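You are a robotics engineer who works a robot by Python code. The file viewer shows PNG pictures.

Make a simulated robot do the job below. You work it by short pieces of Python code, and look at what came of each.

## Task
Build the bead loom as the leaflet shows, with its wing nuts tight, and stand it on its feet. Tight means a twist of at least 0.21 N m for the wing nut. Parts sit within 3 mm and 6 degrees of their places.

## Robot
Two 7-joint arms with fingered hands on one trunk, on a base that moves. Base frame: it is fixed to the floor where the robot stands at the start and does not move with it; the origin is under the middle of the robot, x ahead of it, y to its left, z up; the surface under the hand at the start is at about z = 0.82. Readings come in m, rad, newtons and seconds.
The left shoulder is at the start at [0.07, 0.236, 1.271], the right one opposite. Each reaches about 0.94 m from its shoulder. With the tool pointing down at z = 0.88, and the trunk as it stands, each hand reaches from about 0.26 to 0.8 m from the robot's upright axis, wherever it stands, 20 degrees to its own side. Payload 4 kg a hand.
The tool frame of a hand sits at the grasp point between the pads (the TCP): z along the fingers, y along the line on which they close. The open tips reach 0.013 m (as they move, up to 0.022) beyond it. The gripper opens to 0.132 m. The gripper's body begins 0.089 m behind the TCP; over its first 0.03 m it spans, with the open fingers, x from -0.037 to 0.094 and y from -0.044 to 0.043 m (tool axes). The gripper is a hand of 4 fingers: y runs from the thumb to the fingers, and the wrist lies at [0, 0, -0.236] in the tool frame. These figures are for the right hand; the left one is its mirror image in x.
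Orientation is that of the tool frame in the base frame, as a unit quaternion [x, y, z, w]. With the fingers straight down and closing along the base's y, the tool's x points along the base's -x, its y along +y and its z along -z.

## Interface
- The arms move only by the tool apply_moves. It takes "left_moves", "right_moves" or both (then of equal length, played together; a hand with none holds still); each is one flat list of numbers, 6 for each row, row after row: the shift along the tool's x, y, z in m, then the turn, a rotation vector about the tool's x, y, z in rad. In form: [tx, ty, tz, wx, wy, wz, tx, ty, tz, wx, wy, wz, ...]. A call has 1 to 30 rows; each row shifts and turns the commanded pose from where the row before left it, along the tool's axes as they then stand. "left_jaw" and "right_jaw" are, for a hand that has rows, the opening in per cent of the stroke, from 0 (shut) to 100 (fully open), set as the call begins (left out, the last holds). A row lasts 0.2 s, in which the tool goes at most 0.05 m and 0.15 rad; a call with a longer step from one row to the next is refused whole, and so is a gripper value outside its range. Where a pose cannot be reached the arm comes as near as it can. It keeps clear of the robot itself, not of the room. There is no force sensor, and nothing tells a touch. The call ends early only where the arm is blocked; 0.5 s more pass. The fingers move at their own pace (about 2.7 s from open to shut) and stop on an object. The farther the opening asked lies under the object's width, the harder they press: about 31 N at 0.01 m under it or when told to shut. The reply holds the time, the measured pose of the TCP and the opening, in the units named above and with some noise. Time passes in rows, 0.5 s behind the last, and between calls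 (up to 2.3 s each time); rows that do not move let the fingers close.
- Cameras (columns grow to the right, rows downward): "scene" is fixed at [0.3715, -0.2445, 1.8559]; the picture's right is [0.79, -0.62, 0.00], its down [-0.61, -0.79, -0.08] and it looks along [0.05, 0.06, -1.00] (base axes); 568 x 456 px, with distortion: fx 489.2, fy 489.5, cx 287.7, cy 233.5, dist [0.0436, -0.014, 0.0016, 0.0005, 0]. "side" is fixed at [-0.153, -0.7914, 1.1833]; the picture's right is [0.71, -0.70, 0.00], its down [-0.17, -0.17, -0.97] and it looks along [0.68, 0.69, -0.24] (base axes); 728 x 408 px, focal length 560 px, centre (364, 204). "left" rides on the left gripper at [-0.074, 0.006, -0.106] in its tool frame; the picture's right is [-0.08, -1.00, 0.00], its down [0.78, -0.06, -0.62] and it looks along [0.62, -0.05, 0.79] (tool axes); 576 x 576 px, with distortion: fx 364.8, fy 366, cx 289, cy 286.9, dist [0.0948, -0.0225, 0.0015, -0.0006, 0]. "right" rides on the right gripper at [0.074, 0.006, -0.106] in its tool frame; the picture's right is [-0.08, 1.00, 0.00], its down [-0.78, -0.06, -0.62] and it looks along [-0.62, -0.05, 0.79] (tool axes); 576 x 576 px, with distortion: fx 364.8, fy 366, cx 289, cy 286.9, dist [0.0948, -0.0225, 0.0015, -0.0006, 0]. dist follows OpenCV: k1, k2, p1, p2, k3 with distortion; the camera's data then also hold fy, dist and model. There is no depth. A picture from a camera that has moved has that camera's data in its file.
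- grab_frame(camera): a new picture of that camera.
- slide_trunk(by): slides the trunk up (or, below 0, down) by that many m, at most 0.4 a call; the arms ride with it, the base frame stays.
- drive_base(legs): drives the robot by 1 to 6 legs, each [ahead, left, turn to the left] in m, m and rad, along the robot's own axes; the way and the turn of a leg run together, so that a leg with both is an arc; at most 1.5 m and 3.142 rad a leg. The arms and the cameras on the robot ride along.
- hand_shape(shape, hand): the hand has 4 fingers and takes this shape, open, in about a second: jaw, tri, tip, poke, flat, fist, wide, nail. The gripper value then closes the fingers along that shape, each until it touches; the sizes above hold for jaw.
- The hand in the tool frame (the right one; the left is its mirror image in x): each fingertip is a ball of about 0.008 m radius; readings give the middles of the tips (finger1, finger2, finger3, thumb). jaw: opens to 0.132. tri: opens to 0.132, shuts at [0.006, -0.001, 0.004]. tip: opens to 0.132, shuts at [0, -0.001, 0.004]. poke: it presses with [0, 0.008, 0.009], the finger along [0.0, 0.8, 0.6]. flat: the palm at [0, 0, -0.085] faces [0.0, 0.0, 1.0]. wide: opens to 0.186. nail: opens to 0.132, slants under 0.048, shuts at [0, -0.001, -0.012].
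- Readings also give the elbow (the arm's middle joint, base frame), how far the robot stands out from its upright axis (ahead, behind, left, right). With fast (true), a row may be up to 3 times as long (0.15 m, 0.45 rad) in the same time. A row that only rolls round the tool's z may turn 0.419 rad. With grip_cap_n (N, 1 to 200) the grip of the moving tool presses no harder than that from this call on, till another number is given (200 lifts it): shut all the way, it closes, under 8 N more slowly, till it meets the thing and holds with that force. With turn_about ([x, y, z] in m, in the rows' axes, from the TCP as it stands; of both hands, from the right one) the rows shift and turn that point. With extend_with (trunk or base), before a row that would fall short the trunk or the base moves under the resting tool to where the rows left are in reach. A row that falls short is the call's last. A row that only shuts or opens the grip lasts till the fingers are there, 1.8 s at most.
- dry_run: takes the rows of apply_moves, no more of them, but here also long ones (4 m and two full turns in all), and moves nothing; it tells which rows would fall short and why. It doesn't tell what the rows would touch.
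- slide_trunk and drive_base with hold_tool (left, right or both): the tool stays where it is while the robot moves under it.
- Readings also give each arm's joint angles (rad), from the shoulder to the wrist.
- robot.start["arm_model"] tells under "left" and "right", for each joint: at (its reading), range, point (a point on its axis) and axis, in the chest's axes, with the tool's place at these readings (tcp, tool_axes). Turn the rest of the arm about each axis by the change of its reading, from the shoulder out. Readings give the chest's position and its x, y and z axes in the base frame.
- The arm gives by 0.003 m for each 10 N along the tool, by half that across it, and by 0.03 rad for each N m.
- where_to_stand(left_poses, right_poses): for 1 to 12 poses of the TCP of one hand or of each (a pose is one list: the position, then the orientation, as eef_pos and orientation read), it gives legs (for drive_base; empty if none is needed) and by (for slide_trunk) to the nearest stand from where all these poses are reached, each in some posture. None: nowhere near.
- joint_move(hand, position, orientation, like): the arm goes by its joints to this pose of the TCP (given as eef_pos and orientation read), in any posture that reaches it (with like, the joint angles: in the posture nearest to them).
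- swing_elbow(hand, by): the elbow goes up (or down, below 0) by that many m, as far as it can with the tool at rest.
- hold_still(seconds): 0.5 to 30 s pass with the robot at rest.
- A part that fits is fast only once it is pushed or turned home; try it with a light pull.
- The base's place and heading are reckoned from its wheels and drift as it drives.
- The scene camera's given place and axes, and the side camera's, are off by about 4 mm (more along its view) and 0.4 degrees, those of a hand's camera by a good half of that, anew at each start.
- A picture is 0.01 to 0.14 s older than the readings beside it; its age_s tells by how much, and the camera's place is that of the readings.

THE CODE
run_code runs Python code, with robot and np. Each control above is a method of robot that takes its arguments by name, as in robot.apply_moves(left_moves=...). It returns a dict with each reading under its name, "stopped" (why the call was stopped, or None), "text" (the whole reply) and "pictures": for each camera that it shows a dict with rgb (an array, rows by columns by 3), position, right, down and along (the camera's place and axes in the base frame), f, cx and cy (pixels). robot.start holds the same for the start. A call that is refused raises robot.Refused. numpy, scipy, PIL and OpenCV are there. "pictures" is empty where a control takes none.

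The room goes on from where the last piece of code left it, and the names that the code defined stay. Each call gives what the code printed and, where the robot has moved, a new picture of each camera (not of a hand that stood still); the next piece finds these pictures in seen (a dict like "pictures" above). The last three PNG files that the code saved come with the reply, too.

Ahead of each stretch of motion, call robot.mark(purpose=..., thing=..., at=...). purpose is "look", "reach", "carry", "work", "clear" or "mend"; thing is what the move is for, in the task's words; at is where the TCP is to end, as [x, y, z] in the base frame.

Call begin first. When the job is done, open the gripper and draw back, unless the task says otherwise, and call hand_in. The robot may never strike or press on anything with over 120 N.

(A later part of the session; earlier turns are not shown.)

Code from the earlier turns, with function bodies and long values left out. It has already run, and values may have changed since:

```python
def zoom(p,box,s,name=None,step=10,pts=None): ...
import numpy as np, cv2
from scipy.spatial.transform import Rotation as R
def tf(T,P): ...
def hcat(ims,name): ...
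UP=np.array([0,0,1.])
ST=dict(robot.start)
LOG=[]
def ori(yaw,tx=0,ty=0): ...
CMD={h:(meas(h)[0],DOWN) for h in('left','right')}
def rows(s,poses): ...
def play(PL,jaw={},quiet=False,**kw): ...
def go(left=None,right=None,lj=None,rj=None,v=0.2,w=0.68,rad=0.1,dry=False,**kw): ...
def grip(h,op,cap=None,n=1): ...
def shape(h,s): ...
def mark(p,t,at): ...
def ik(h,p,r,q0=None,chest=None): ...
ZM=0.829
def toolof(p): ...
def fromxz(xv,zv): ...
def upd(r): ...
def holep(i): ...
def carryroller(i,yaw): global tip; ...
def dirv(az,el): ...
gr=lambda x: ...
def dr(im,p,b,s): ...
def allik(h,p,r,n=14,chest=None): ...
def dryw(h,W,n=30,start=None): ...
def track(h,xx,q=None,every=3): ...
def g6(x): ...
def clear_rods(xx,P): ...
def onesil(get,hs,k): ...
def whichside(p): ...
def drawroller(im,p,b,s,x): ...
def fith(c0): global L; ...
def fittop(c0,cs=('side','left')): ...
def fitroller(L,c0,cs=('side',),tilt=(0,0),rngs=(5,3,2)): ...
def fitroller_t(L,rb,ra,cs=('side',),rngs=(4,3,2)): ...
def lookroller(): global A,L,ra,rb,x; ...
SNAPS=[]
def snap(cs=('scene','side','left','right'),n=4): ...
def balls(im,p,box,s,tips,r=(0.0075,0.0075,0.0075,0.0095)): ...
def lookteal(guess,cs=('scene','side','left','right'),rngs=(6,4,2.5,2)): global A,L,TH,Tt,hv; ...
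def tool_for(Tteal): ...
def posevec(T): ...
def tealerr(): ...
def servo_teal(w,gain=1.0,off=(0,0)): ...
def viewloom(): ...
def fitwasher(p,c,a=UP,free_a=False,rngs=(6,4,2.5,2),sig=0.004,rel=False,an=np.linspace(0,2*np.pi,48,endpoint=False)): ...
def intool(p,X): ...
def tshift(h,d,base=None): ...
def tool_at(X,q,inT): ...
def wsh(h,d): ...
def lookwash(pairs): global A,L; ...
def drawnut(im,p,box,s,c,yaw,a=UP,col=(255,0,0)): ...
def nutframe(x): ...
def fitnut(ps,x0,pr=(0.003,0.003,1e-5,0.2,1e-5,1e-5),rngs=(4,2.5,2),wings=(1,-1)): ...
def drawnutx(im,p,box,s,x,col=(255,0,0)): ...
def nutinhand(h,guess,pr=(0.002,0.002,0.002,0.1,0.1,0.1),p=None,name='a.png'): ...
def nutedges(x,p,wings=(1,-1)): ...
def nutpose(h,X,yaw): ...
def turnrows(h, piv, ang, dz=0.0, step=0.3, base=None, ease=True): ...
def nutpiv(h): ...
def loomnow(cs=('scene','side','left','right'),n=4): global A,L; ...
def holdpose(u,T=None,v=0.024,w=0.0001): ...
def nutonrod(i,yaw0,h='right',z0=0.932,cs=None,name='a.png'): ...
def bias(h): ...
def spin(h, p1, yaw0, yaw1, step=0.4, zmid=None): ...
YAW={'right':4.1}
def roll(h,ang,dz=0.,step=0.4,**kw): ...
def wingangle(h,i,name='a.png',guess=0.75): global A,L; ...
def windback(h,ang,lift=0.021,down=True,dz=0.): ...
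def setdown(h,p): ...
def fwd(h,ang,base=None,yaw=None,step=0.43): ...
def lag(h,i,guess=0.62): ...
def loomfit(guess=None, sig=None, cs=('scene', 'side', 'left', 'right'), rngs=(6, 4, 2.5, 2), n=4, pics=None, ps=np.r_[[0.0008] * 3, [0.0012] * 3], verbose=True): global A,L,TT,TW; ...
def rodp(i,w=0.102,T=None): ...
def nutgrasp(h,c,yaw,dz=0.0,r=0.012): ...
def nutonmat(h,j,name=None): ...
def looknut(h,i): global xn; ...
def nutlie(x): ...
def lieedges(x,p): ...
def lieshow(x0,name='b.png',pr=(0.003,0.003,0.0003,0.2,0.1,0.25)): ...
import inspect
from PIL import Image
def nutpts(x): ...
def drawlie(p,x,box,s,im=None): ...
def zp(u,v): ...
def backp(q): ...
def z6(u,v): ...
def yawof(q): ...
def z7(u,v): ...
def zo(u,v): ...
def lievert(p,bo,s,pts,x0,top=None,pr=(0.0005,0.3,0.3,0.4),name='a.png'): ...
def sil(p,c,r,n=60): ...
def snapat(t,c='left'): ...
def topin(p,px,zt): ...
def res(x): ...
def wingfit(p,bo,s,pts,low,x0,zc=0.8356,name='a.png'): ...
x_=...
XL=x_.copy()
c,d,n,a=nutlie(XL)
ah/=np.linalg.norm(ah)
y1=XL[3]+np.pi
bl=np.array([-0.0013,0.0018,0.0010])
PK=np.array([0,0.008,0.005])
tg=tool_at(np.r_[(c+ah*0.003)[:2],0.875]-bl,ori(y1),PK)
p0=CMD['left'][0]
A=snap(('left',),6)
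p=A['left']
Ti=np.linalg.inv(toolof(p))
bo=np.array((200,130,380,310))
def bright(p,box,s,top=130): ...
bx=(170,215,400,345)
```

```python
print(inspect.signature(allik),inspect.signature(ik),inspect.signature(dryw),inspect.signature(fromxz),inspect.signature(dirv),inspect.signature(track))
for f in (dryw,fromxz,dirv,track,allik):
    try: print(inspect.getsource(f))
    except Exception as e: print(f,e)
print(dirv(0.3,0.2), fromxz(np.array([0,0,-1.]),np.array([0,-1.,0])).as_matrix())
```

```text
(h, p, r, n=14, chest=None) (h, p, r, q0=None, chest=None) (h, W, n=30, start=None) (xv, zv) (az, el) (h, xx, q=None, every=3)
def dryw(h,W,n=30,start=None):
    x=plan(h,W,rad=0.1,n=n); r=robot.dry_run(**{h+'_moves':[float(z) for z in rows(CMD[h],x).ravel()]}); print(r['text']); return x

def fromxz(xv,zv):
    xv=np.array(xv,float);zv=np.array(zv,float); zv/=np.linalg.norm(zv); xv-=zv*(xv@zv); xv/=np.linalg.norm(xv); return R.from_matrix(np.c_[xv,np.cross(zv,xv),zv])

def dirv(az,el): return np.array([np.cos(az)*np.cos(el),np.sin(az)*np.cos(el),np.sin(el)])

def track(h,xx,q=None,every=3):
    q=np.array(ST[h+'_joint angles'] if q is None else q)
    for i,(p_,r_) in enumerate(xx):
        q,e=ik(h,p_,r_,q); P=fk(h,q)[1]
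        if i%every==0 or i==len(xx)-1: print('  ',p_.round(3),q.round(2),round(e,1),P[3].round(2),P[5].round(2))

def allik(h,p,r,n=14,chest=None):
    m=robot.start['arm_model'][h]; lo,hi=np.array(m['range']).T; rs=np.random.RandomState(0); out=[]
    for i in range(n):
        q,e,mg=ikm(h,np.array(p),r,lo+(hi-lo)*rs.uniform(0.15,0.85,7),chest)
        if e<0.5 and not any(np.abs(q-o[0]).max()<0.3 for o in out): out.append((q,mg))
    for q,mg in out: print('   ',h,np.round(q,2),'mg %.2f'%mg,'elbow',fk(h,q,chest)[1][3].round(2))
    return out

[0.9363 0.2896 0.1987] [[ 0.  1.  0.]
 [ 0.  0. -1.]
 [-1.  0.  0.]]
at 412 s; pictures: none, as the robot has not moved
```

```python
c,d,n,a=nutlie(XL); ah=np.array([a[0],a[1],0]); ah/=np.linalg.norm(ah); e_=-ah; lam=0.35
QP=fromxz(e_*np.cos(lam)+UP*np.sin(lam), e_*np.sin(lam)-UP*np.cos(lam))
PP=np.r_[(c+ah*0.0128)[:2],ZM]
def horiz(az,el): 
    z=dirv(az,el); return fromxz(-UP,z)
rp=rodp(-1,0.1025)
print('pick'); allik('left',PP,QP,10)
for az in (-0.7,-1.0,-1.57):
    for el in (0.1,-0.25):
        print(az,el); allik('left',rp+[0,0,0.006],horiz(az,el),10)
y0=YAW['left']; y1=XL[3]
W=[(CMD['left'][0]+[0,0,0.005],ori(y0+(y1-y0)*k)) for k in (0.33,0.66,1.0)]+[(PP+[0,0,0.02],QP),(PP,QP),(PP+[0,0,0.04],QP),(np.array([0.56,0.06,0.96]),ori(0.3)),(np.array([0.48,0.06,0.98]),fromxz(-UP+dirv(-1.0,0)*-1,dirv(-1.0,-0.8))),(rp+[0,0,0.03],horiz(-1.0,0.1)),(rp+[0,0,0.005],horiz(-1.0,0.1)),(rp+[0,0,0.005],horiz(-1.57,0.1))]
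xx=dryw('left',W); track('left',xx,every=2)
```

```text
pick
    left [ 1.44  0.17 -1.86  0.97 -1.04  0.35 -0.95] mg 0.42 elbow [0.41 0.27 1.22]
    left [ 0.69 -0.31 -0.15  1.    0.96 -1.82  2.27] mg 0.09 elbow [0.31 0.12 1.04]
    left [ 0.75 -0.36  0.46  0.91 -1.16 -1.82 -2.32] mg 0.05 elbow [0.32 0.13 1.05]
-0.7 0.1
    left [ 0.35  0.8  -1.66  2.11  0.92  0.03  1.96] mg 0.40 elbow [0.16 0.46 1.02]
    left [-0.08  0.75 -1.1   2.14  0.54  0.11  1.85] mg 0.38 elbow [0.06 0.45 0.99]
    left [-0.53  0.31 -0.38  2.15 -0.21  0.14  1.61] mg 0.37 elbow [-0.07  0.33  0.97]
-0.7 -0.25
    left [ 0.42  0.88 -1.6   2.36  0.73 -0.48  1.94] mg 0.16 elbow [0.17 0.48 1.04]
    left [-0.01  0.8  -1.07  2.36  0.42 -0.45  1.87] mg 0.15 elbow [0.08 0.47 1.01]
    left [-0.41  0.49 -0.55  2.37 -0.04 -0.43  1.75] mg 0.15 elbow [-0.03  0.39  0.97]
    left [ 1.6  -0.02 -2.57  2.33 -1.28 -1.96 -1.09] mg 0.00 elbow [0.42 0.21 1.25]
    left [-0.56  0.15 -0.25  2.36 -0.44 -0.45  1.65] mg 0.15 elbow [-0.09  0.28  0.96]
-1.0 0.1
    left [ 0.39  0.94 -1.48  2.07  0.52  0.23  2.17] mg 0.44 elbow [0.16 0.5  1.06]
    left [ 0.07  0.88 -1.06  2.08  0.25  0.26  2.08] mg 0.43 elbow [0.1  0.49 1.03]
    left [-0.39  0.37 -0.22  2.07 -0.61  0.22  1.79] mg 0.44 elbow [-0.02  0.35  0.96]
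-1.0 -0.25
    left [ 0.69  1.05 -1.64  2.3   0.32 -0.23  2.3 ] mg 0.22 elbow [0.2  0.52 1.11]
    left [ 0.14  0.96 -0.97  2.3  -0.02 -0.22  2.21] mg 0.21 elbow [0.12 0.51 1.05]
    left [-0.32  0.39 -0.18  2.28 -0.77 -0.28  2.01] mg 0.23 elbow [-0.    0.36  0.95]
-1.57 0.1
    left [ 0.4   0.84 -1.    1.79 -0.4   0.73  2.17] mg 0.72 elbow [0.18 0.48 1.04]
    left [ 0.19  0.67 -0.59  1.75 -0.83  0.65  1.97] mg 0.63 elbow [0.15 0.44 1.  ]
-1.57 -0.25
    left [ 0.68  0.97 -1.19  1.99 -0.45  0.39  2.33] mg 0.52 elbow [0.22 0.51 1.11]
    left [ 0.3   0.77 -0.61  1.96 -0.9   0.3   2.17] mg 0.55 elbow [0.17 0.46 1.03]
left hand would fall short: row 25, 26, 27, 28, 29, 30 (row 25: joint 3, 7 at its end (1 is at the shoulder); short by 0.023 m and 0.227 rad; another posture of the arm reaches the last pose; with extend_with the robot looks for a place from which the rows are in reach)
left fingertips at the last pose, as now bent (base frame): [[0.422, 0.034, 0.967], [0.422, 0.035, 0.943], [0.422, 0.03, 0.921], [0.414, -0.003, 0.947]]
   [ 0.607 -0.001  0.88 ] [ 1.61 -0.03 -1.98  1.02 -1.24  0.25  2.22] 0.0 [0.42 0.2  1.27] [ 0.61 -0.    1.12]
   [ 0.607 -0.001  0.882] [ 1.67 -0.04 -2.09  1.06 -1.16  0.34  1.76] 0.0 [0.42 0.19 1.29] [ 0.61 -0.    1.12]
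   [ 0.607 -0.001  0.884] [ 1.73 -0.07 -2.2   1.1  -1.05  0.42  1.31] 0.0 [0.41 0.19 1.31] [ 0.61 -0.    1.12]
   [ 0.607 -0.001  0.884] [ 1.79 -0.1  -2.32  1.14 -0.92  0.5   0.88] 0.0 [0.41 0.18 1.32] [ 0.61 -0.    1.12]
   [ 0.607 -0.001  0.884] [ 1.85 -0.14 -2.44  1.18 -0.78  0.57  0.45] 0.0 [0.41 0.17 1.34] [ 0.61 -0.    1.12]
   [ 0.607 -0.001  0.884] [ 1.9  -0.18 -2.56  1.22 -0.61  0.62  0.03] 0.0 [0.4  0.16 1.35] [ 0.61 -0.    1.12]
   [0.613 0.005 0.861] [ 1.82 -0.01 -2.54  1.22 -0.43  0.61 -0.32] 0.0 [0.41 0.21 1.33] [0.63 0.06 1.09]
   [0.605 0.019 0.887] [ 1.88  0.04 -2.57  1.29 -0.35  0.67 -0.49] 0.0 [0.41 0.23 1.35] [0.63 0.08 1.11]
   [0.578 0.044 0.931] [ 2.06  0.01 -2.57  1.48 -0.5   0.63 -0.96] 0.0 [0.39 0.22 1.41] [0.59 0.07 1.17]
   [0.55  0.06  0.963] [ 2.24  0.03 -2.57  1.77 -0.49  0.4  -1.32] 0.0 [0.36 0.23 1.46] [0.53 0.07 1.2 ]
   [0.521 0.06  0.97 ] [ 2.3   0.22 -2.57  2.1  -0.37 -0.05 -1.77] 0.0 [0.35 0.3  1.48] [0.45 0.12 1.19]
   [0.492 0.06  0.977] [ 2.2   0.57 -2.57  2.28 -0.21 -0.3  -2.54] 0.0 [0.33 0.41 1.43] [0.4  0.17 1.16]
   [0.458 0.04  0.977] [ 2.03  0.73 -2.57  2.37  0.12 -0.44 -3.  ] 51.9 [0.33 0.45 1.37] [0.36 0.18 1.13]
   [0.419 0.006 0.97 ] [ 1.91  0.6  -2.57  2.3   0.5  -0.47 -3.  ] 171.6 [0.36 0.42 1.34] [0.37 0.15 1.12]
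   [0.414 0.001 0.946] [ 1.13  0.47 -2.57  1.25  1.47  0.58 -3.  ] 90.6 [0.35 0.38 1.11] [0.45 0.24 0.86]
   [0.414 0.001 0.946] [ 1.19  0.47 -2.57  1.28  1.41  0.7  -3.  ] 61.5 [0.36 0.38 1.13] [0.47 0.24 0.88]
at 412 s; pictures: scene, side
```

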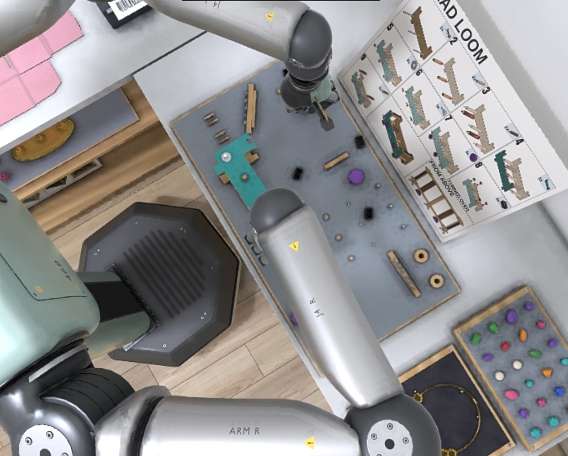

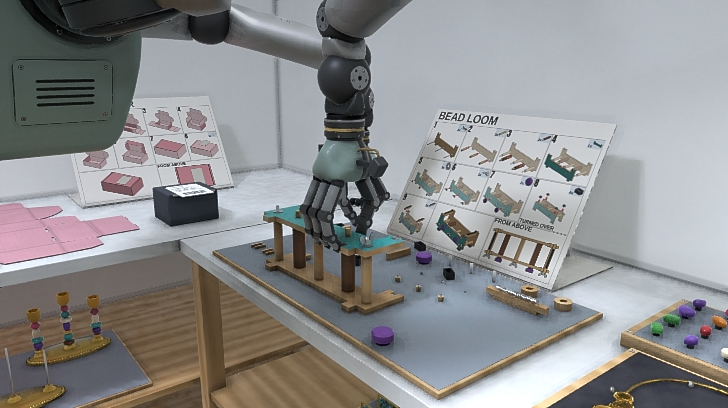

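```python
bl=np.array([-0.002,0.0015,0.001])
hv=(PP-bl+[0,0,0.022],QP)
mark('mend','wing nut',hv[0])
shape('left','nail')
y0=YAW['left']; y1=XL[3]; p0=CMD['left'][0]
n=12; w_=np.ones(n); w_[0]=0.5; w_[-1]=0.3; w_[-2]=0.6; f=np.cumsum(w_)/w_.sum()
def lean(y,l): return ori(y)*R.from_rotvec([0,l,0])
print(np.round((lean(y1,lam).inv()*QP).magnitude(),4),np.round((lean(y1,-lam).inv()*QP).magnitude(),4))
sl=lam if (lean(y1,lam).inv()*QP).magnitude()<1e-3 else -lam
ps=[(p0+(hv[0]-p0)*np.array([k,k,kk**3]),lean(y0+(y1-y0)*k,sl*kk**2)) for k,kk in zip(f,np.arange(1,n+1)/n)]
r_=robot.dry_run(left_moves=[float(z) for z in rows(CMD['left'],ps).ravel()]); print(r_['text'])
assert 'every row' in r_['text']
play({'left':ps},{'left':0.042},fast=True,grip_cap_n=5); YAW['left']=y1
A=snap(('left',),6); p=A['left']; Ti=np.linalg.inv(toolof(p)); print(toolof(p)[:3,3],CMD['left'][0],tf(Ti,XL[:3]).round(4),ST['left_fingertips'])
bo=np.array((200,150,380,310)); hcat([zoom(p,bo,5,None,20),drawlie(p,XL,bo,5)],'a.png')
```

```text
None 0.1316 [[-0.0237  0.0995 -0.0088]
 [ 0.0002  0.0721  0.0057]
 [ 0.0232  0.0978 -0.009 ]
 [ 0.     -0.0717  0.0045]]
0.0 0.7
every row is in reach
left fingertips at the last pose, as now bent (base frame): [[0.527, 0.057, 0.851], [0.546, 0.024, 0.845], [0.517, 0.015, 0.867], [0.686, -0.01, 0.846]]
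t 416.0 rows 12
left pos [0.6166 0.0102 0.8504] err mm [-1.3  3.1  0.4] rot err mrad [-2.6 -0.  -1.2] open 0.0379 j [ 1.65  0.15 -2.24  1.14 -0.69  0.55 -0.63]
[0.6167 0.0077 0.8511] [0.6179 0.0071 0.85  ] [0.006  0.001  0.0187] [[-0.0237, 0.1008, -0.0101], [-0.0005, 0.0239, -0.0124], [0.0229, 0.098, -0.0075], [-0.0001, -0.0313, -0.0112]]
at 416 s; pictures: scene, left, side, a.png
```

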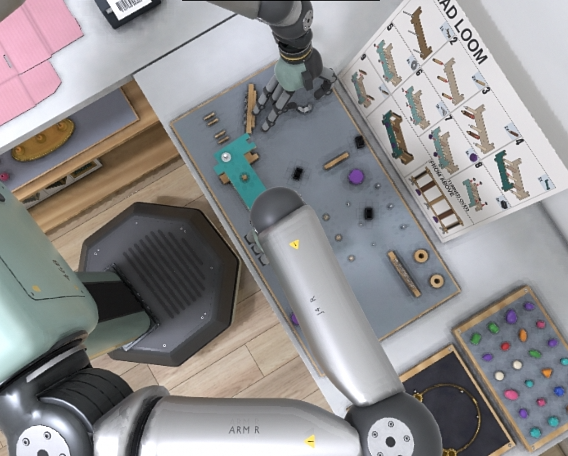

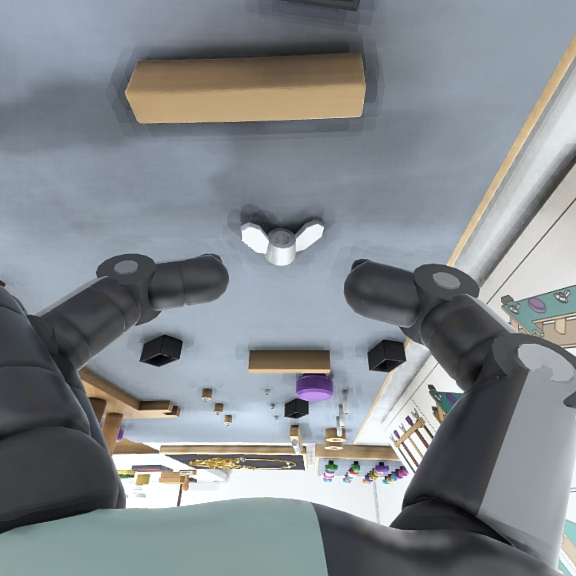

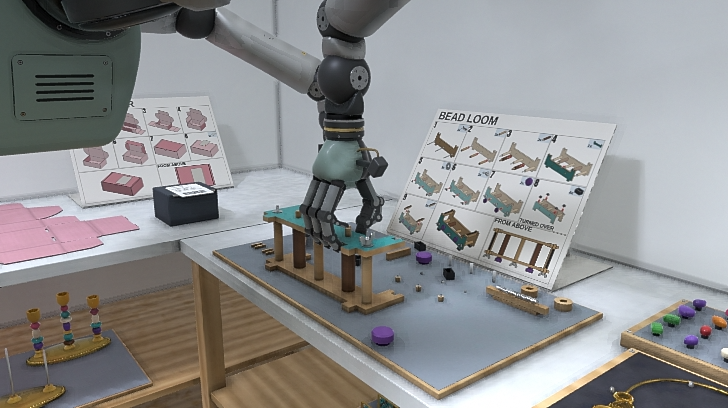

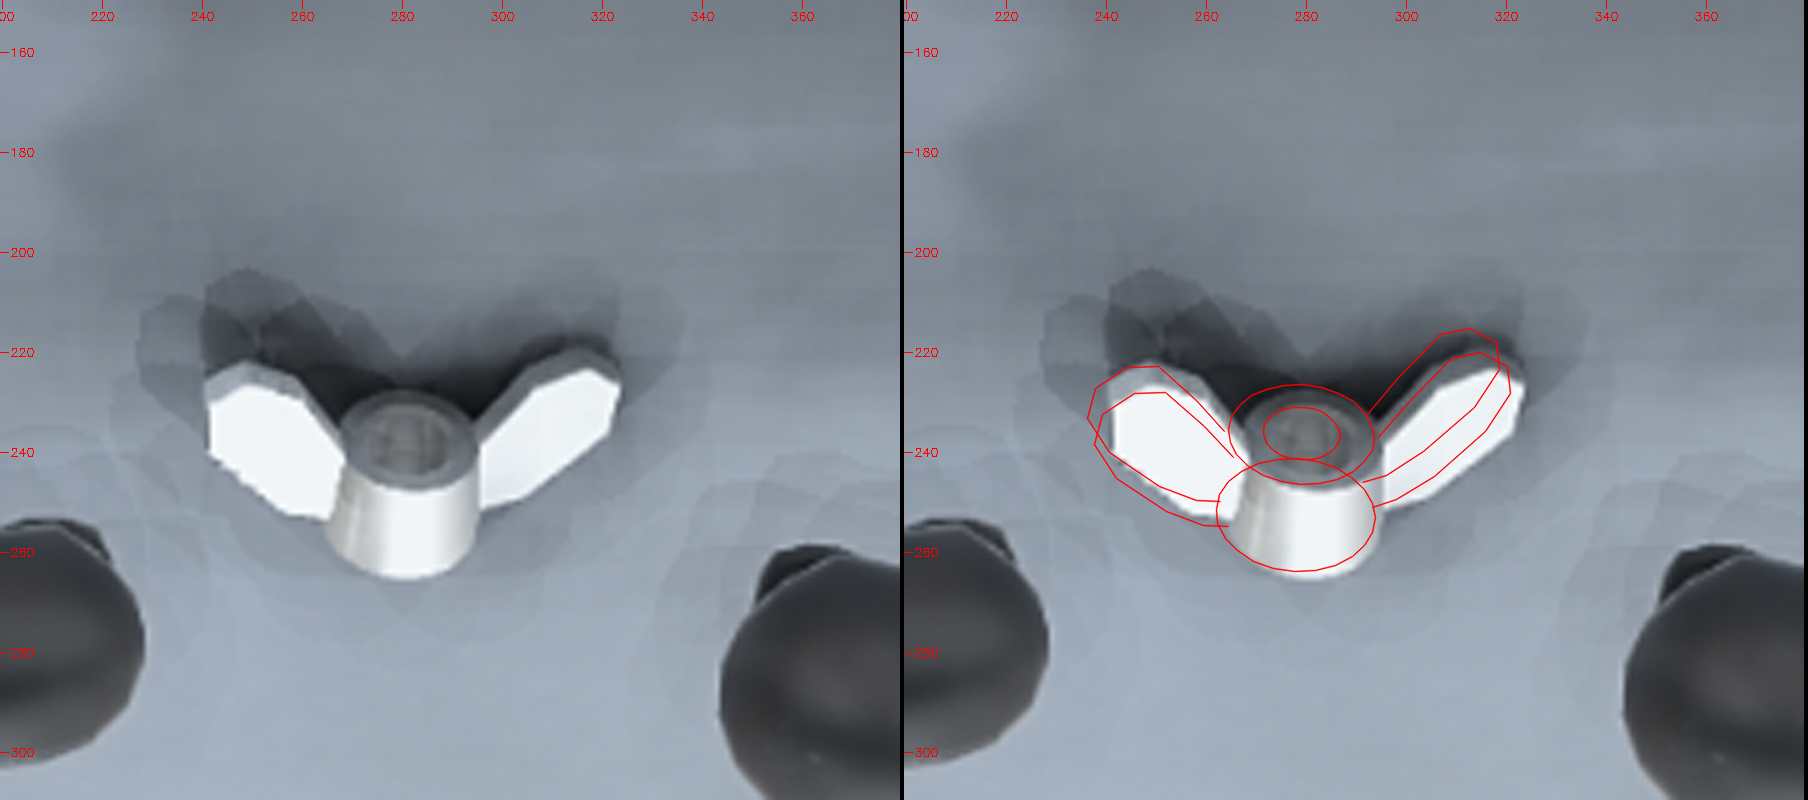

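```python
c,d,n,a=nutlie(XL); sgn=np.sign((Ti[:3,:3]@d)[1]); print(sgn)
pts={(sgn*15.6,14.6):(207,400),(sgn*12.7,16.2):(247,383),(sgn*8.7,14.4):(300,398),(sgn*16,9.5):(208,452),(sgn*10.3,2.2):(280,513),(-sgn*8.7,14.4):(530,392),(-sgn*12.7,16.2):(588,368),(-sgn*15.6,14.6):(621,385),(-sgn*16,9.5):(612,425),(-sgn*10.3,2.2):(522,500)}
x0=XL.copy(); x0[2]=0.8354
XL=lievert(p,bo,5,pts,x0,top=(408,442),pr=(0.0004,0.3,0.1,0.2))
c,d,n,a=nutlie(XL); ah=np.array([a[0],a[1],0]); ah/=np.linalg.norm(ah)
T=toolof(p); PP=np.r_[(c+ah*0.0128)[:2],ZM]; print(PP,T[:3,3],PP-T[:3,3], 'yaw',XL[3],YAW['left'])
for px in ((228.5,278),(344,288),(220,258),(352,266)):
    print(px,topin(p,px,-0.0115).round(4),topin(p,px,0.0).round(4))
```

```text
1.0
[ 0.6133 -0.0041  0.8354  1.2959  0.1129  0.1896] 1.28 base [0.0061 0.0004 0.019 ] axis [-0.972 -0.027 -0.235] wing [ 0.02   0.981 -0.192]
[0.6167 0.0083 0.829 ] [0.6167 0.0077 0.8511] [ 0.      0.0006 -0.0221] yaw 1.2959122520984474 1.325760855677116
(228.5, 278) [-0.0022  0.0171 -0.0115] [0.0065 0.0187 0.    ]
(344, 288) [-0.001  -0.0213 -0.0115] [ 0.0079 -0.0243  0.    ]
(220, 258) [-0.0099  0.0195 -0.0115] [-0.002   0.0214  0.    ]
(352, 266) [-0.01   -0.0223 -0.0115] [-0.0022 -0.0254  0.    ]
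at 416 s; pictures: a.png
```

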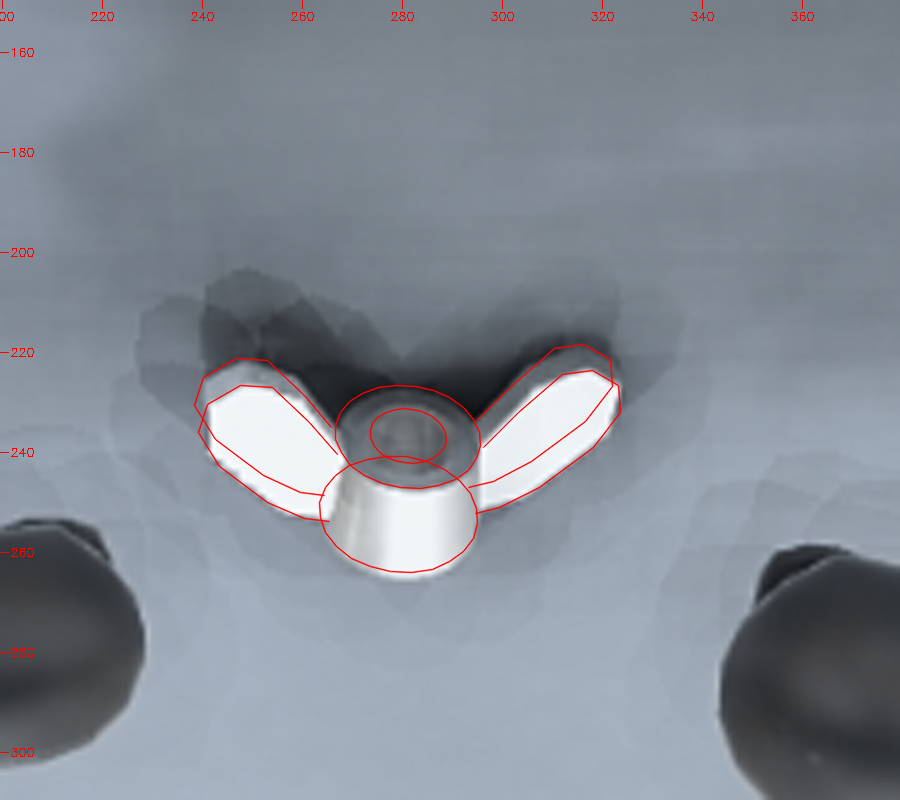

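```python
YAW['left']=XL[3]; q=lean(XL[3],sl)
tp=CMD['left'][0]+[0,0.0000,-0.0228]+CMD['left'][1].apply([0,0.0019,0])
ps=[(CMD['left'][0]+(tp-CMD['left'][0])*np.array([k,k,kz]),q) for k,kz in ((0.8,0.25),(1,0.6),(1,0.87),(1,1))]
mark('mend','wing nut',tp)
play({'left':ps})
A=snap(('left',),4); p=A['left']; Ti=np.linalg.inv(toolof(p)); print(toolof(p)[:3,3],CMD['left'][0],tf(Ti,XL[:3]).round(4),ST['left_fingertips'])
bo=np.array((195,205,375,335)); hcat([zoom(p,bo,5,None,20),drawlie(p,XL,bo,5)],'a.png')
```

```text
t 417.3 rows 4
left pos [0.6157 0.0102 0.829 ] err mm [-0.3  2.6  1.8] rot err mrad [ 5.6 10.1  2.1] open 0.0413 j [ 1.6   0.13 -2.22  1.07 -0.73  0.56 -0.7 ]
[0.6165 0.0085 0.8288] [0.616  0.0076 0.8272] [ 0.0144 -0.0002 -0.0018] [[-0.0231, 0.1042, -0.0144], [0.0001, 0.0289, -0.0106], [0.0227, 0.1021, -0.0119], [-0.0001, -0.0313, -0.0112]]
at 417 s; pictures: scene, left, side, a.png
```

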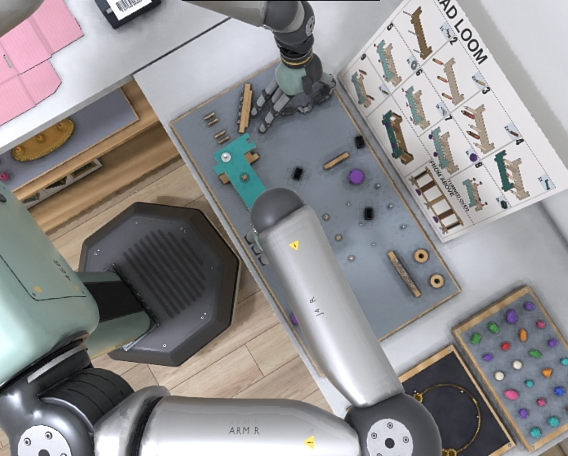

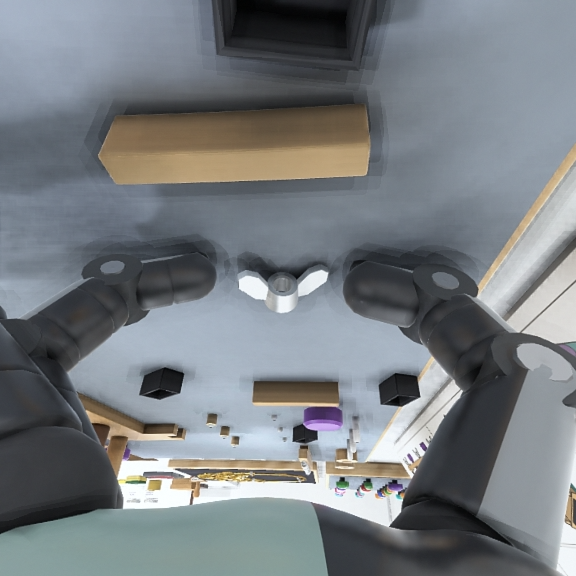

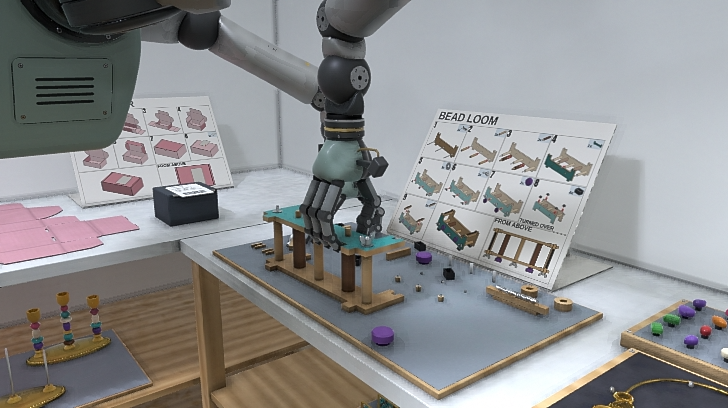

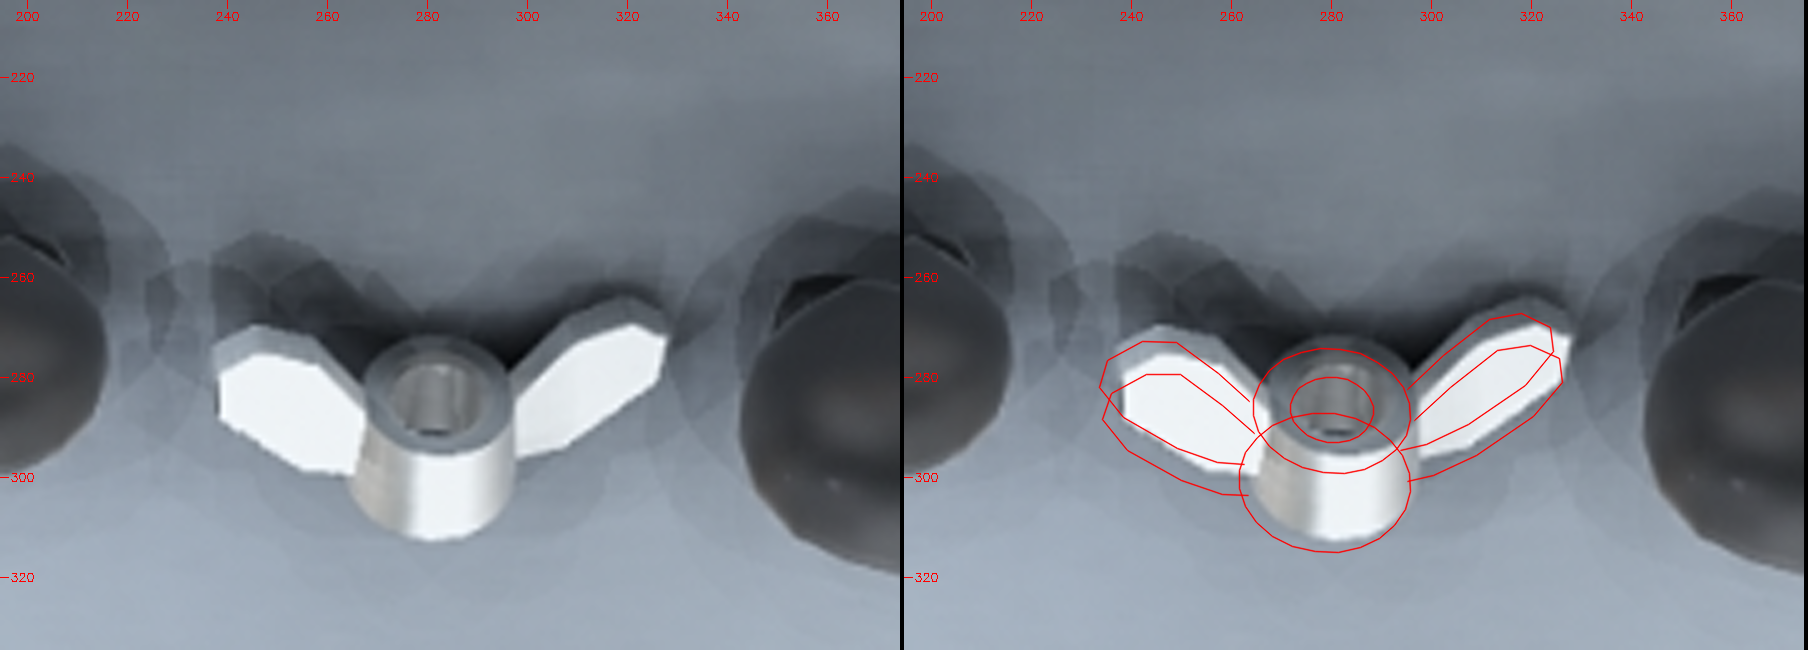

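```python
pts={(sgn*15.6,14.6):(218,375),(sgn*12.7,16.2):(260,352),(sgn*8.7,14.4):(315,367),(sgn*16,9.5):(220,420),(sgn*10.3,2.2):(303,468),(-sgn*8.7,14.4):(570,348),(-sgn*12.7,16.2):(630,323),(-sgn*15.6,14.6):(668,340),(-sgn*16,9.5):(658,378),(-sgn*10.3,2.2):(562,447)}
XL=lievert(p,bo,5,pts,XL,top=(438,395),pr=(0.0006,0.3,0.1,0.2))
c,d,n,a=nutlie(XL)
for s_ in (1,-1):
    for k in ((16,9.5),(15.6,14.6)): print(s_,k,tf(Ti,c+s_*sgn*k[0]*d*0.001+k[1]*a*0.001).round(4))
```

```text
[ 0.6142 -0.0026  0.8347  1.288   0.0964  0.1992] 1.61 base [ 0.0127 -0.0007 -0.0016] axis [-0.968 -0.01  -0.249] wing [ 0.038  0.982 -0.186]
1 (16, 9.5) [ 0.0041  0.0149 -0.007 ]
1 (15.6, 14.6) [-0.0009  0.0145 -0.0082]
-1 (16, 9.5) [ 0.0029 -0.0165 -0.001 ]
-1 (15.6, 14.6) [-0.0021 -0.0162 -0.0024]
at 417 s; pictures: a.png
```

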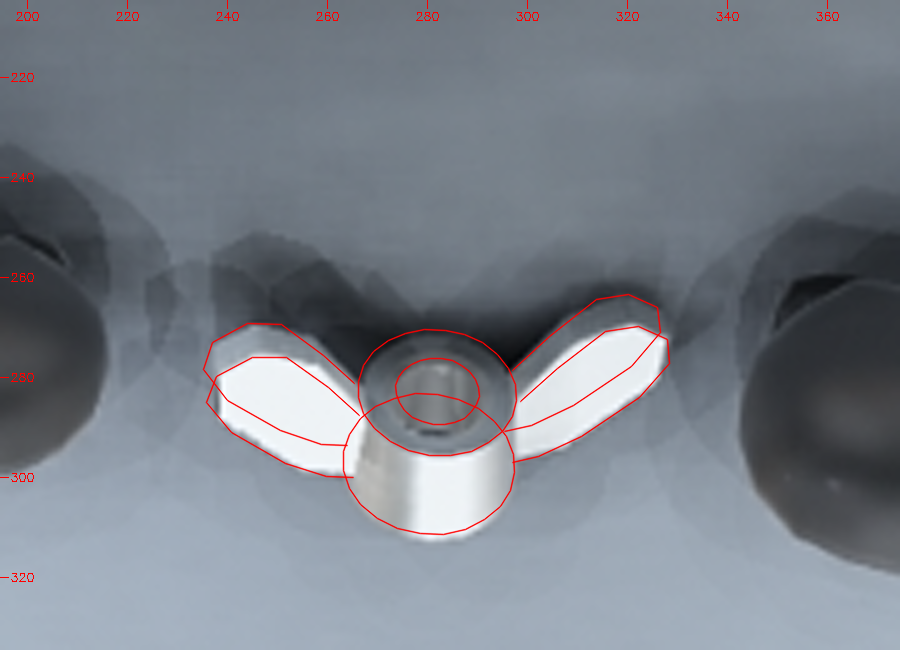

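```python
e_=-np.array([np.cos(XL[3]),np.sin(XL[3]),0])
tg=(CMD['left'][0]+e_*0.0011,CMD['left'][1])
mark('mend','wing nut',tg[0])
play({'left':[tg]})
grip('left',0.019,5)
A=snap(('left',),4); p=A['left']
zoom(p,(205,215,365,335),6,'a.png')
```

```text
t 418.0 rows 1
left pos [0.6158 0.0097 0.8293] err mm [0.1 3.2 2.1] rot err mrad [ 8.7 12.  -1.2] open 0.0413 j [ 1.6   0.13 -2.22  1.07 -0.73  0.56 -0.7 ]
t 419.1 rows 1
left pos [0.6153 0.0097 0.8288] err mm [-0.4  3.2  1.6] rot err mrad [ 8.8 14.6 -3.3] open 0.0289 j [ 1.6   0.13 -2.22  1.07 -0.73  0.56 -0.7 ]
[[-0.0234  0.1033 -0.0147]
 [ 0.0003  0.021  -0.0122]
 [ 0.0222  0.0953 -0.0064]
 [ 0.0002 -0.0239 -0.0126]]
at 419 s; pictures: scene, left, side, a.png
```

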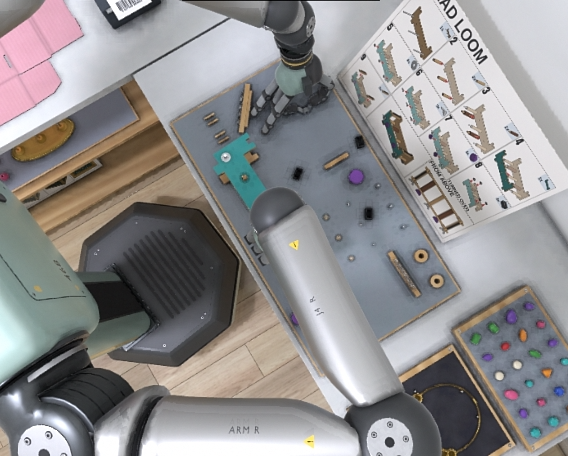

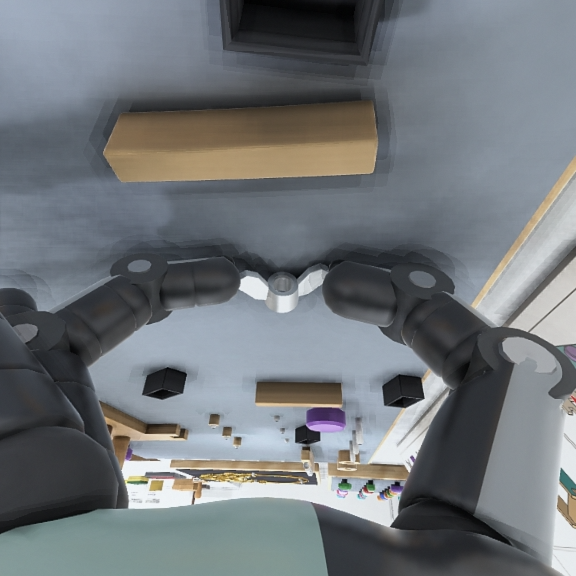

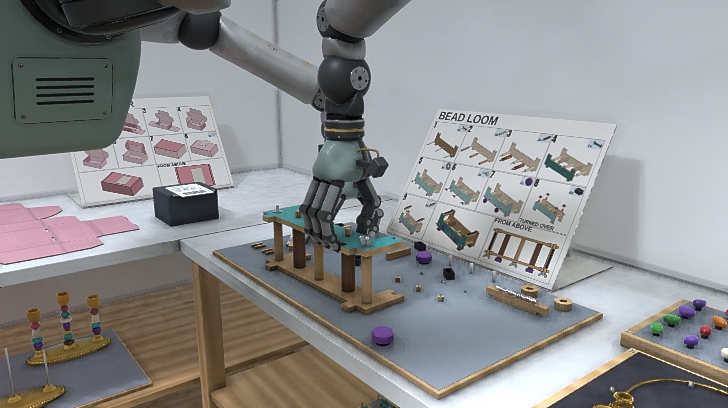

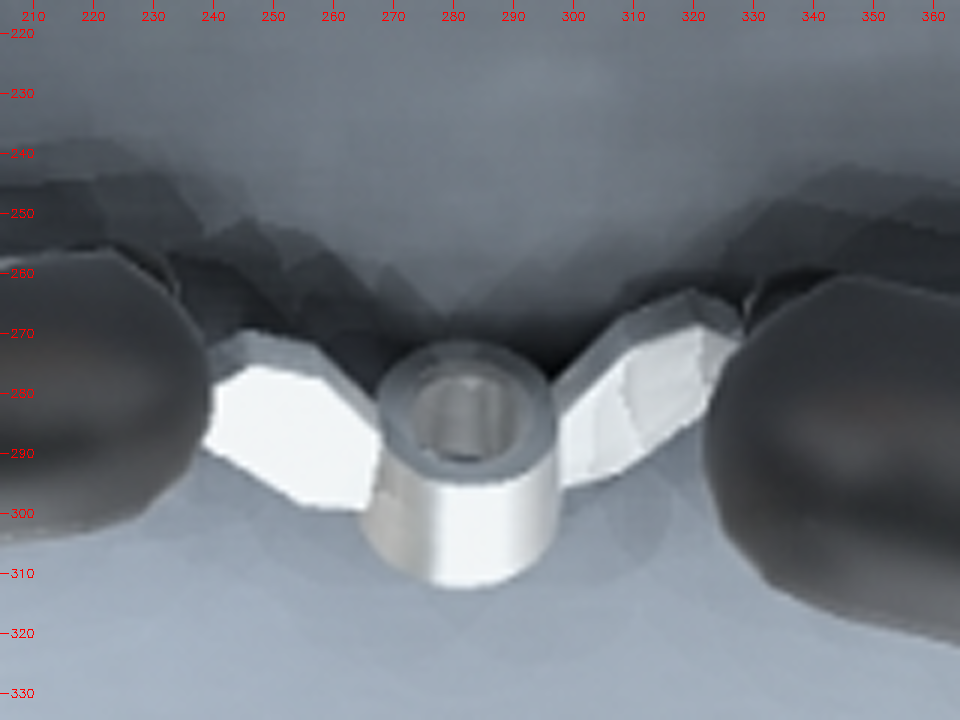

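```python
r_=robot.hold_still(seconds=0.5); upd(r_)
print(ST['t'],ST['left_opening'],ST['left_fingertips'])
A=snap(('left',),3); p=A['left']
zoom(p,(205,215,365,335),6,'a.png')
```

```text
419.6 0.0276 [[-0.0228, 0.104, -0.0131], [0.0003, 0.021, -0.0122], [0.0227, 0.0866, -0.0007], [0.0002, -0.0239, -0.0126]]
at 420 s; pictures: scene, side, a.png
```

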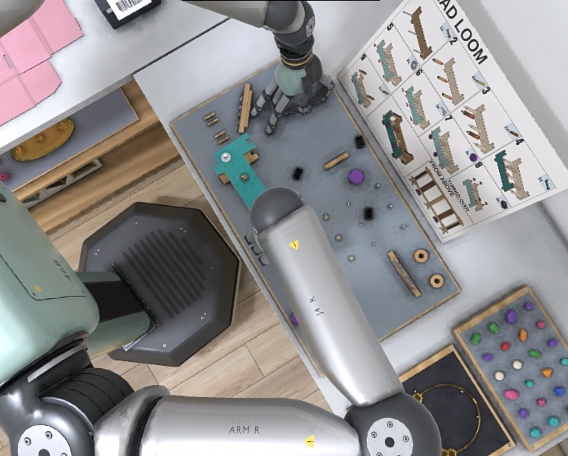

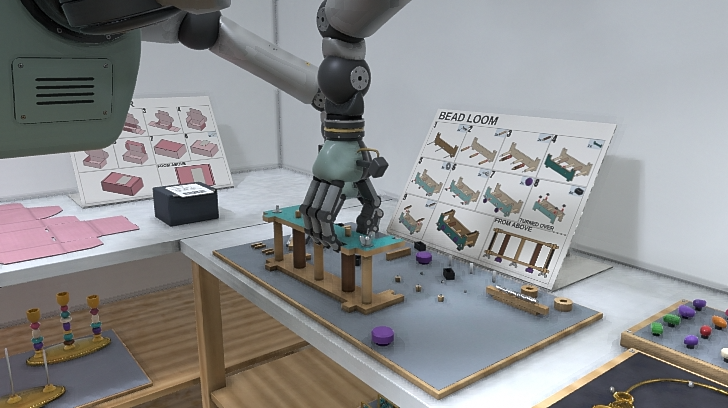

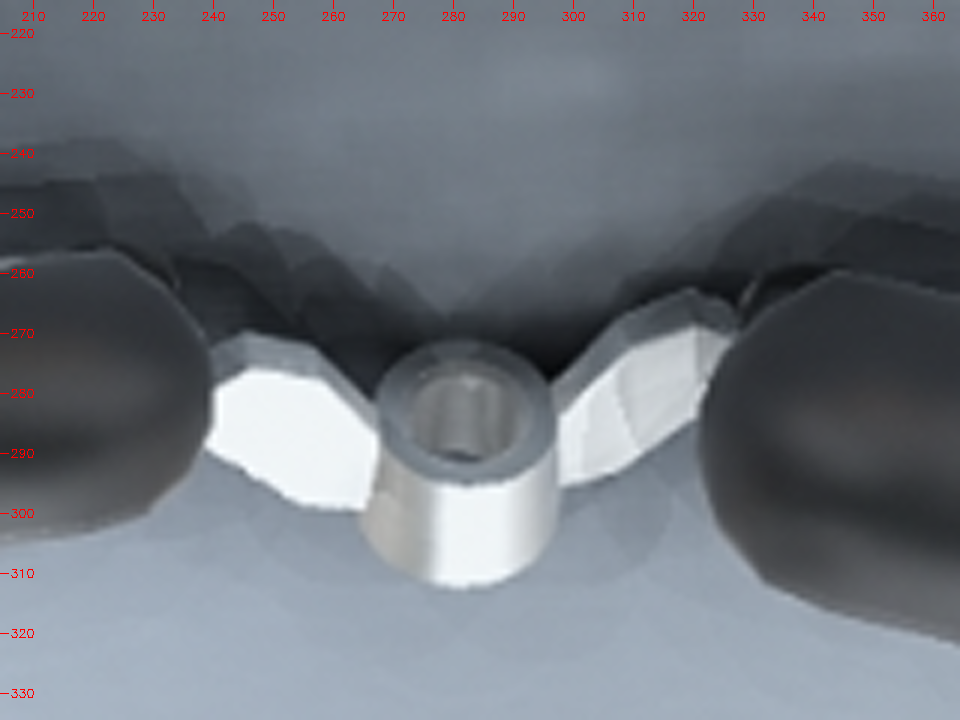

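```python
ps=[wsh('left',[0,0,z]) for z in (2,5,9,13)]
mark('mend','wing nut',ps[-1][0])
play({'left':ps})
print(ST['left_fingertips'])
A=snap(('left',),3); p=A['left']
zoom(p,(205,215,365,335),6,'a.png')
```

```text
t 421.1 rows 4
left pos [0.6139 0.008  0.842 ] err mm [-1.8  1.5  1.8] rot err mrad [ 2.6 -0.  -0.5] open 0.0218 j [ 1.62  0.15 -2.2   1.11 -0.74  0.54 -0.69]
[[-0.0228, 0.097, -0.0082], [0.0004, 0.0173, -0.0105], [0.0228, 0.095, -0.0058], [0.0002, -0.0204, -0.0132]]
at 421 s; pictures: scene, right, left, side, a.png
```

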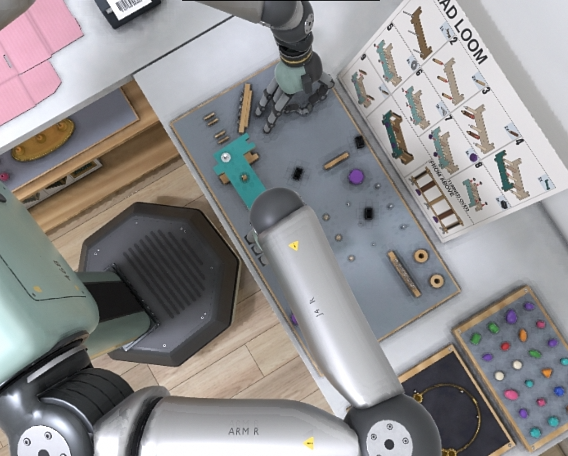

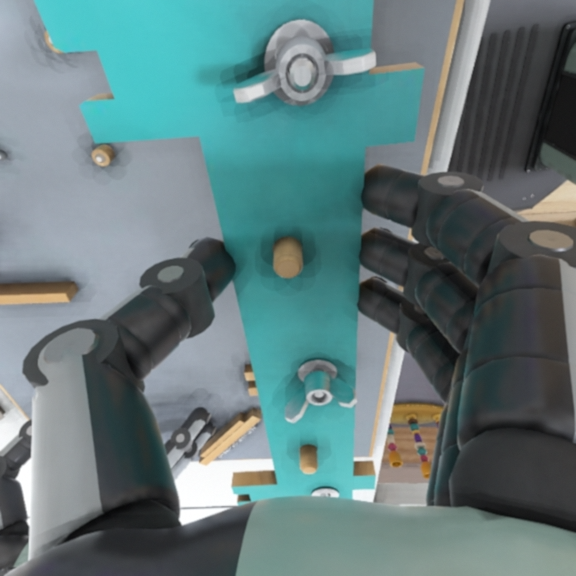

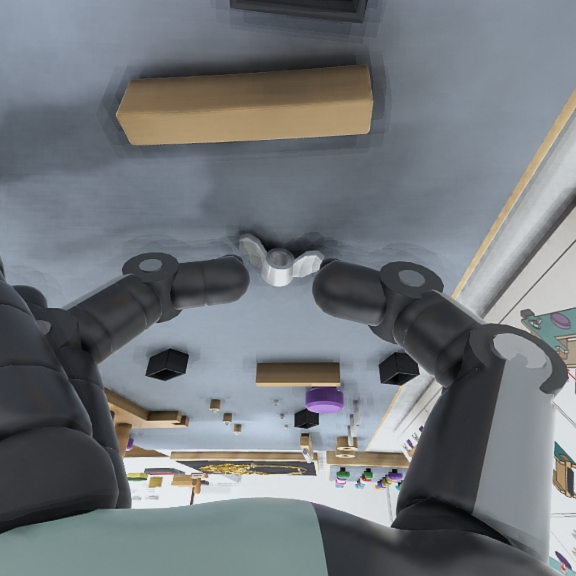

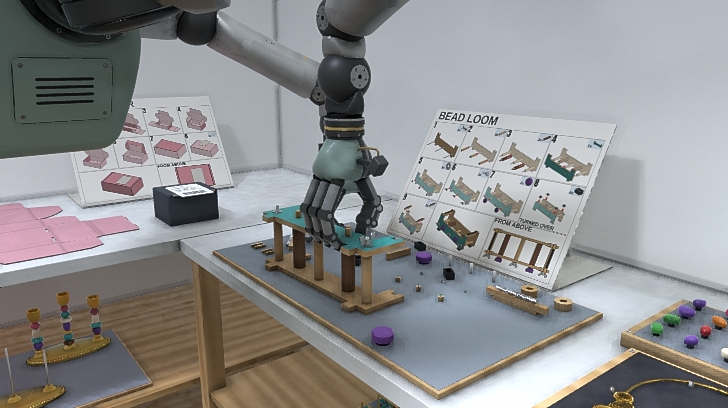

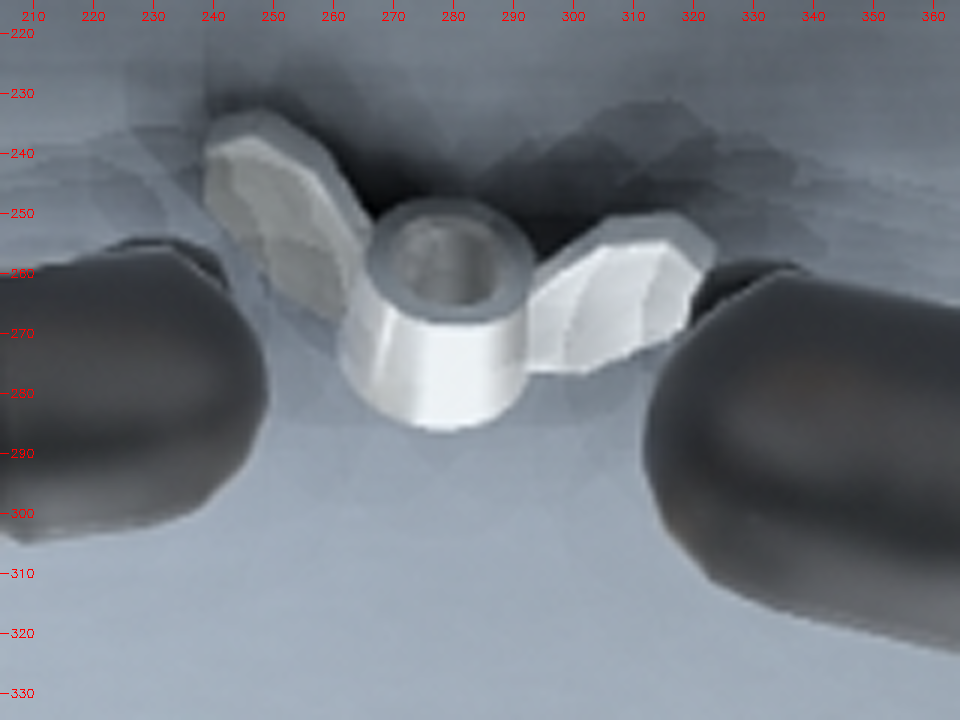

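```python
A=snap(('left',),4); p=A['left']; Ti=np.linalg.inv(toolof(p)); bo=np.array((205,215,365,335))
pts={(sgn*15.6,14.6):(207,158),(sgn*12.7,16.2):(250,138),(sgn*8.7,14.4):(312,175),(sgn*16,9.5):(205,207),(sgn*10.3,2.2):(283,292),(-sgn*8.7,14.4):(603,248),(-sgn*12.7,16.2):(668,240),(-sgn*15.6,14.6):(703,275),(-sgn*16,9.5):(690,328),(-sgn*10.3,2.2):(580,373)}
x0=XL.copy(); x0[2]=0.835; x0[5]=-0.19
XL=lievert(p,bo,6,pts,x0,top=(450,262),pr=(0.0004,0.3,0.1,0.2))
c,d,n,a=nutlie(XL); ah=np.array([a[0],a[1],0]); ah/=np.linalg.norm(ah); T=toolof(p)
for px in ((249,279),(311.5,287),(242.5,262),(320,266)):
    print(px,topin(p,px,-0.0115).round(4),topin(p,px,0.0).round(4))
print(T[:3,3],CMD['left'][0],ST['left_opening'])
```

```text
[ 0.6095 -0.0047  0.8349  1.2314  0.0693 -0.1791] 1.42 base [0.0102 0.001  0.0112] axis [-0.959 -0.065 -0.276] wing [-0.11   0.982  0.151]
(249, 279) [-0.0023  0.0104 -0.0115] [0.0064 0.0112 0.    ]
(311.5, 287) [-0.0006 -0.0104 -0.0115] [ 0.0084 -0.0121  0.    ]
(242.5, 262) [-0.0089  0.0125 -0.0115] [-0.0009  0.0136  0.    ]
(320, 266) [-0.0093 -0.0121 -0.0115] [-0.0014 -0.014  -0.    ]
[0.6142 0.008  0.842 ] [0.6157 0.0065 0.8402] 0.0218
at 421 s; pictures: a.png
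```

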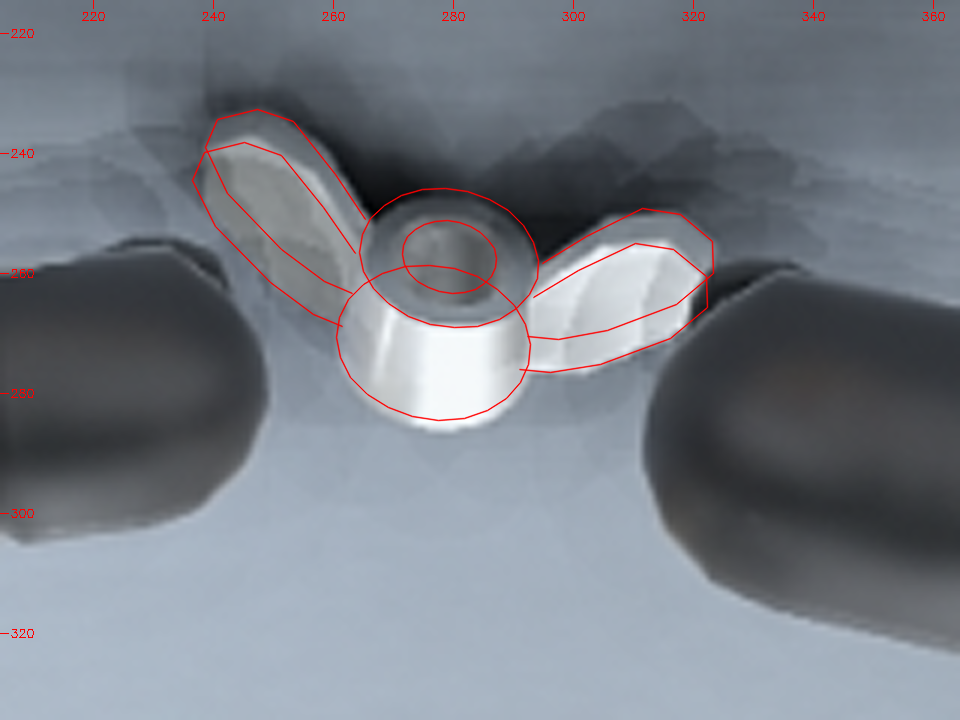

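```python
sl=0.30; YAW['left']=XL[3]; q=lean(XL[3],sl)
PP=np.r_[(c+ah*0.0122)[:2],0.8340]+q.apply([0,-0.0008,0])
tp=CMD['left'][0]+(PP-T[:3,3]); print(PP,tp)
ps=[(CMD['left'][0]+(tp-CMD['left'][0])*np.array([k,k,kz]),q) for k,kz in ((1,0.1),(1,0.5),(1,0.8),(1,1))]
mark('mend','wing nut',tp)
play({'left':ps})
A=snap(('left',),4); p=A['left']; Ti=np.linalg.inv(toolof(p)); print(toolof(p)[:3,3],CMD['left'][0],ST['left_fingertips'])
zoom(p,(205,215,365,335),6,'a.png')
```

```text
[0.6143 0.0066 0.834 ] [0.6159 0.0051 0.8322]
t 422.4 rows 4
left pos [0.6145 0.0059 0.8335] err mm [-1.4  0.8  1.3] rot err mrad [ 3.4 -0.3 -1.1] open 0.0193 j [ 1.62  0.09 -2.25  1.07 -0.75  0.56 -0.74]
[0.6154 0.006  0.8341] [0.6159 0.0051 0.8322] [[-0.0233, 0.1031, -0.0133], [0.0005, 0.0167, -0.0108], [0.0232, 0.1011, -0.0096], [0.0, -0.0191, -0.0123]]
at 423 s; pictures: scene, left, side, a.png
```

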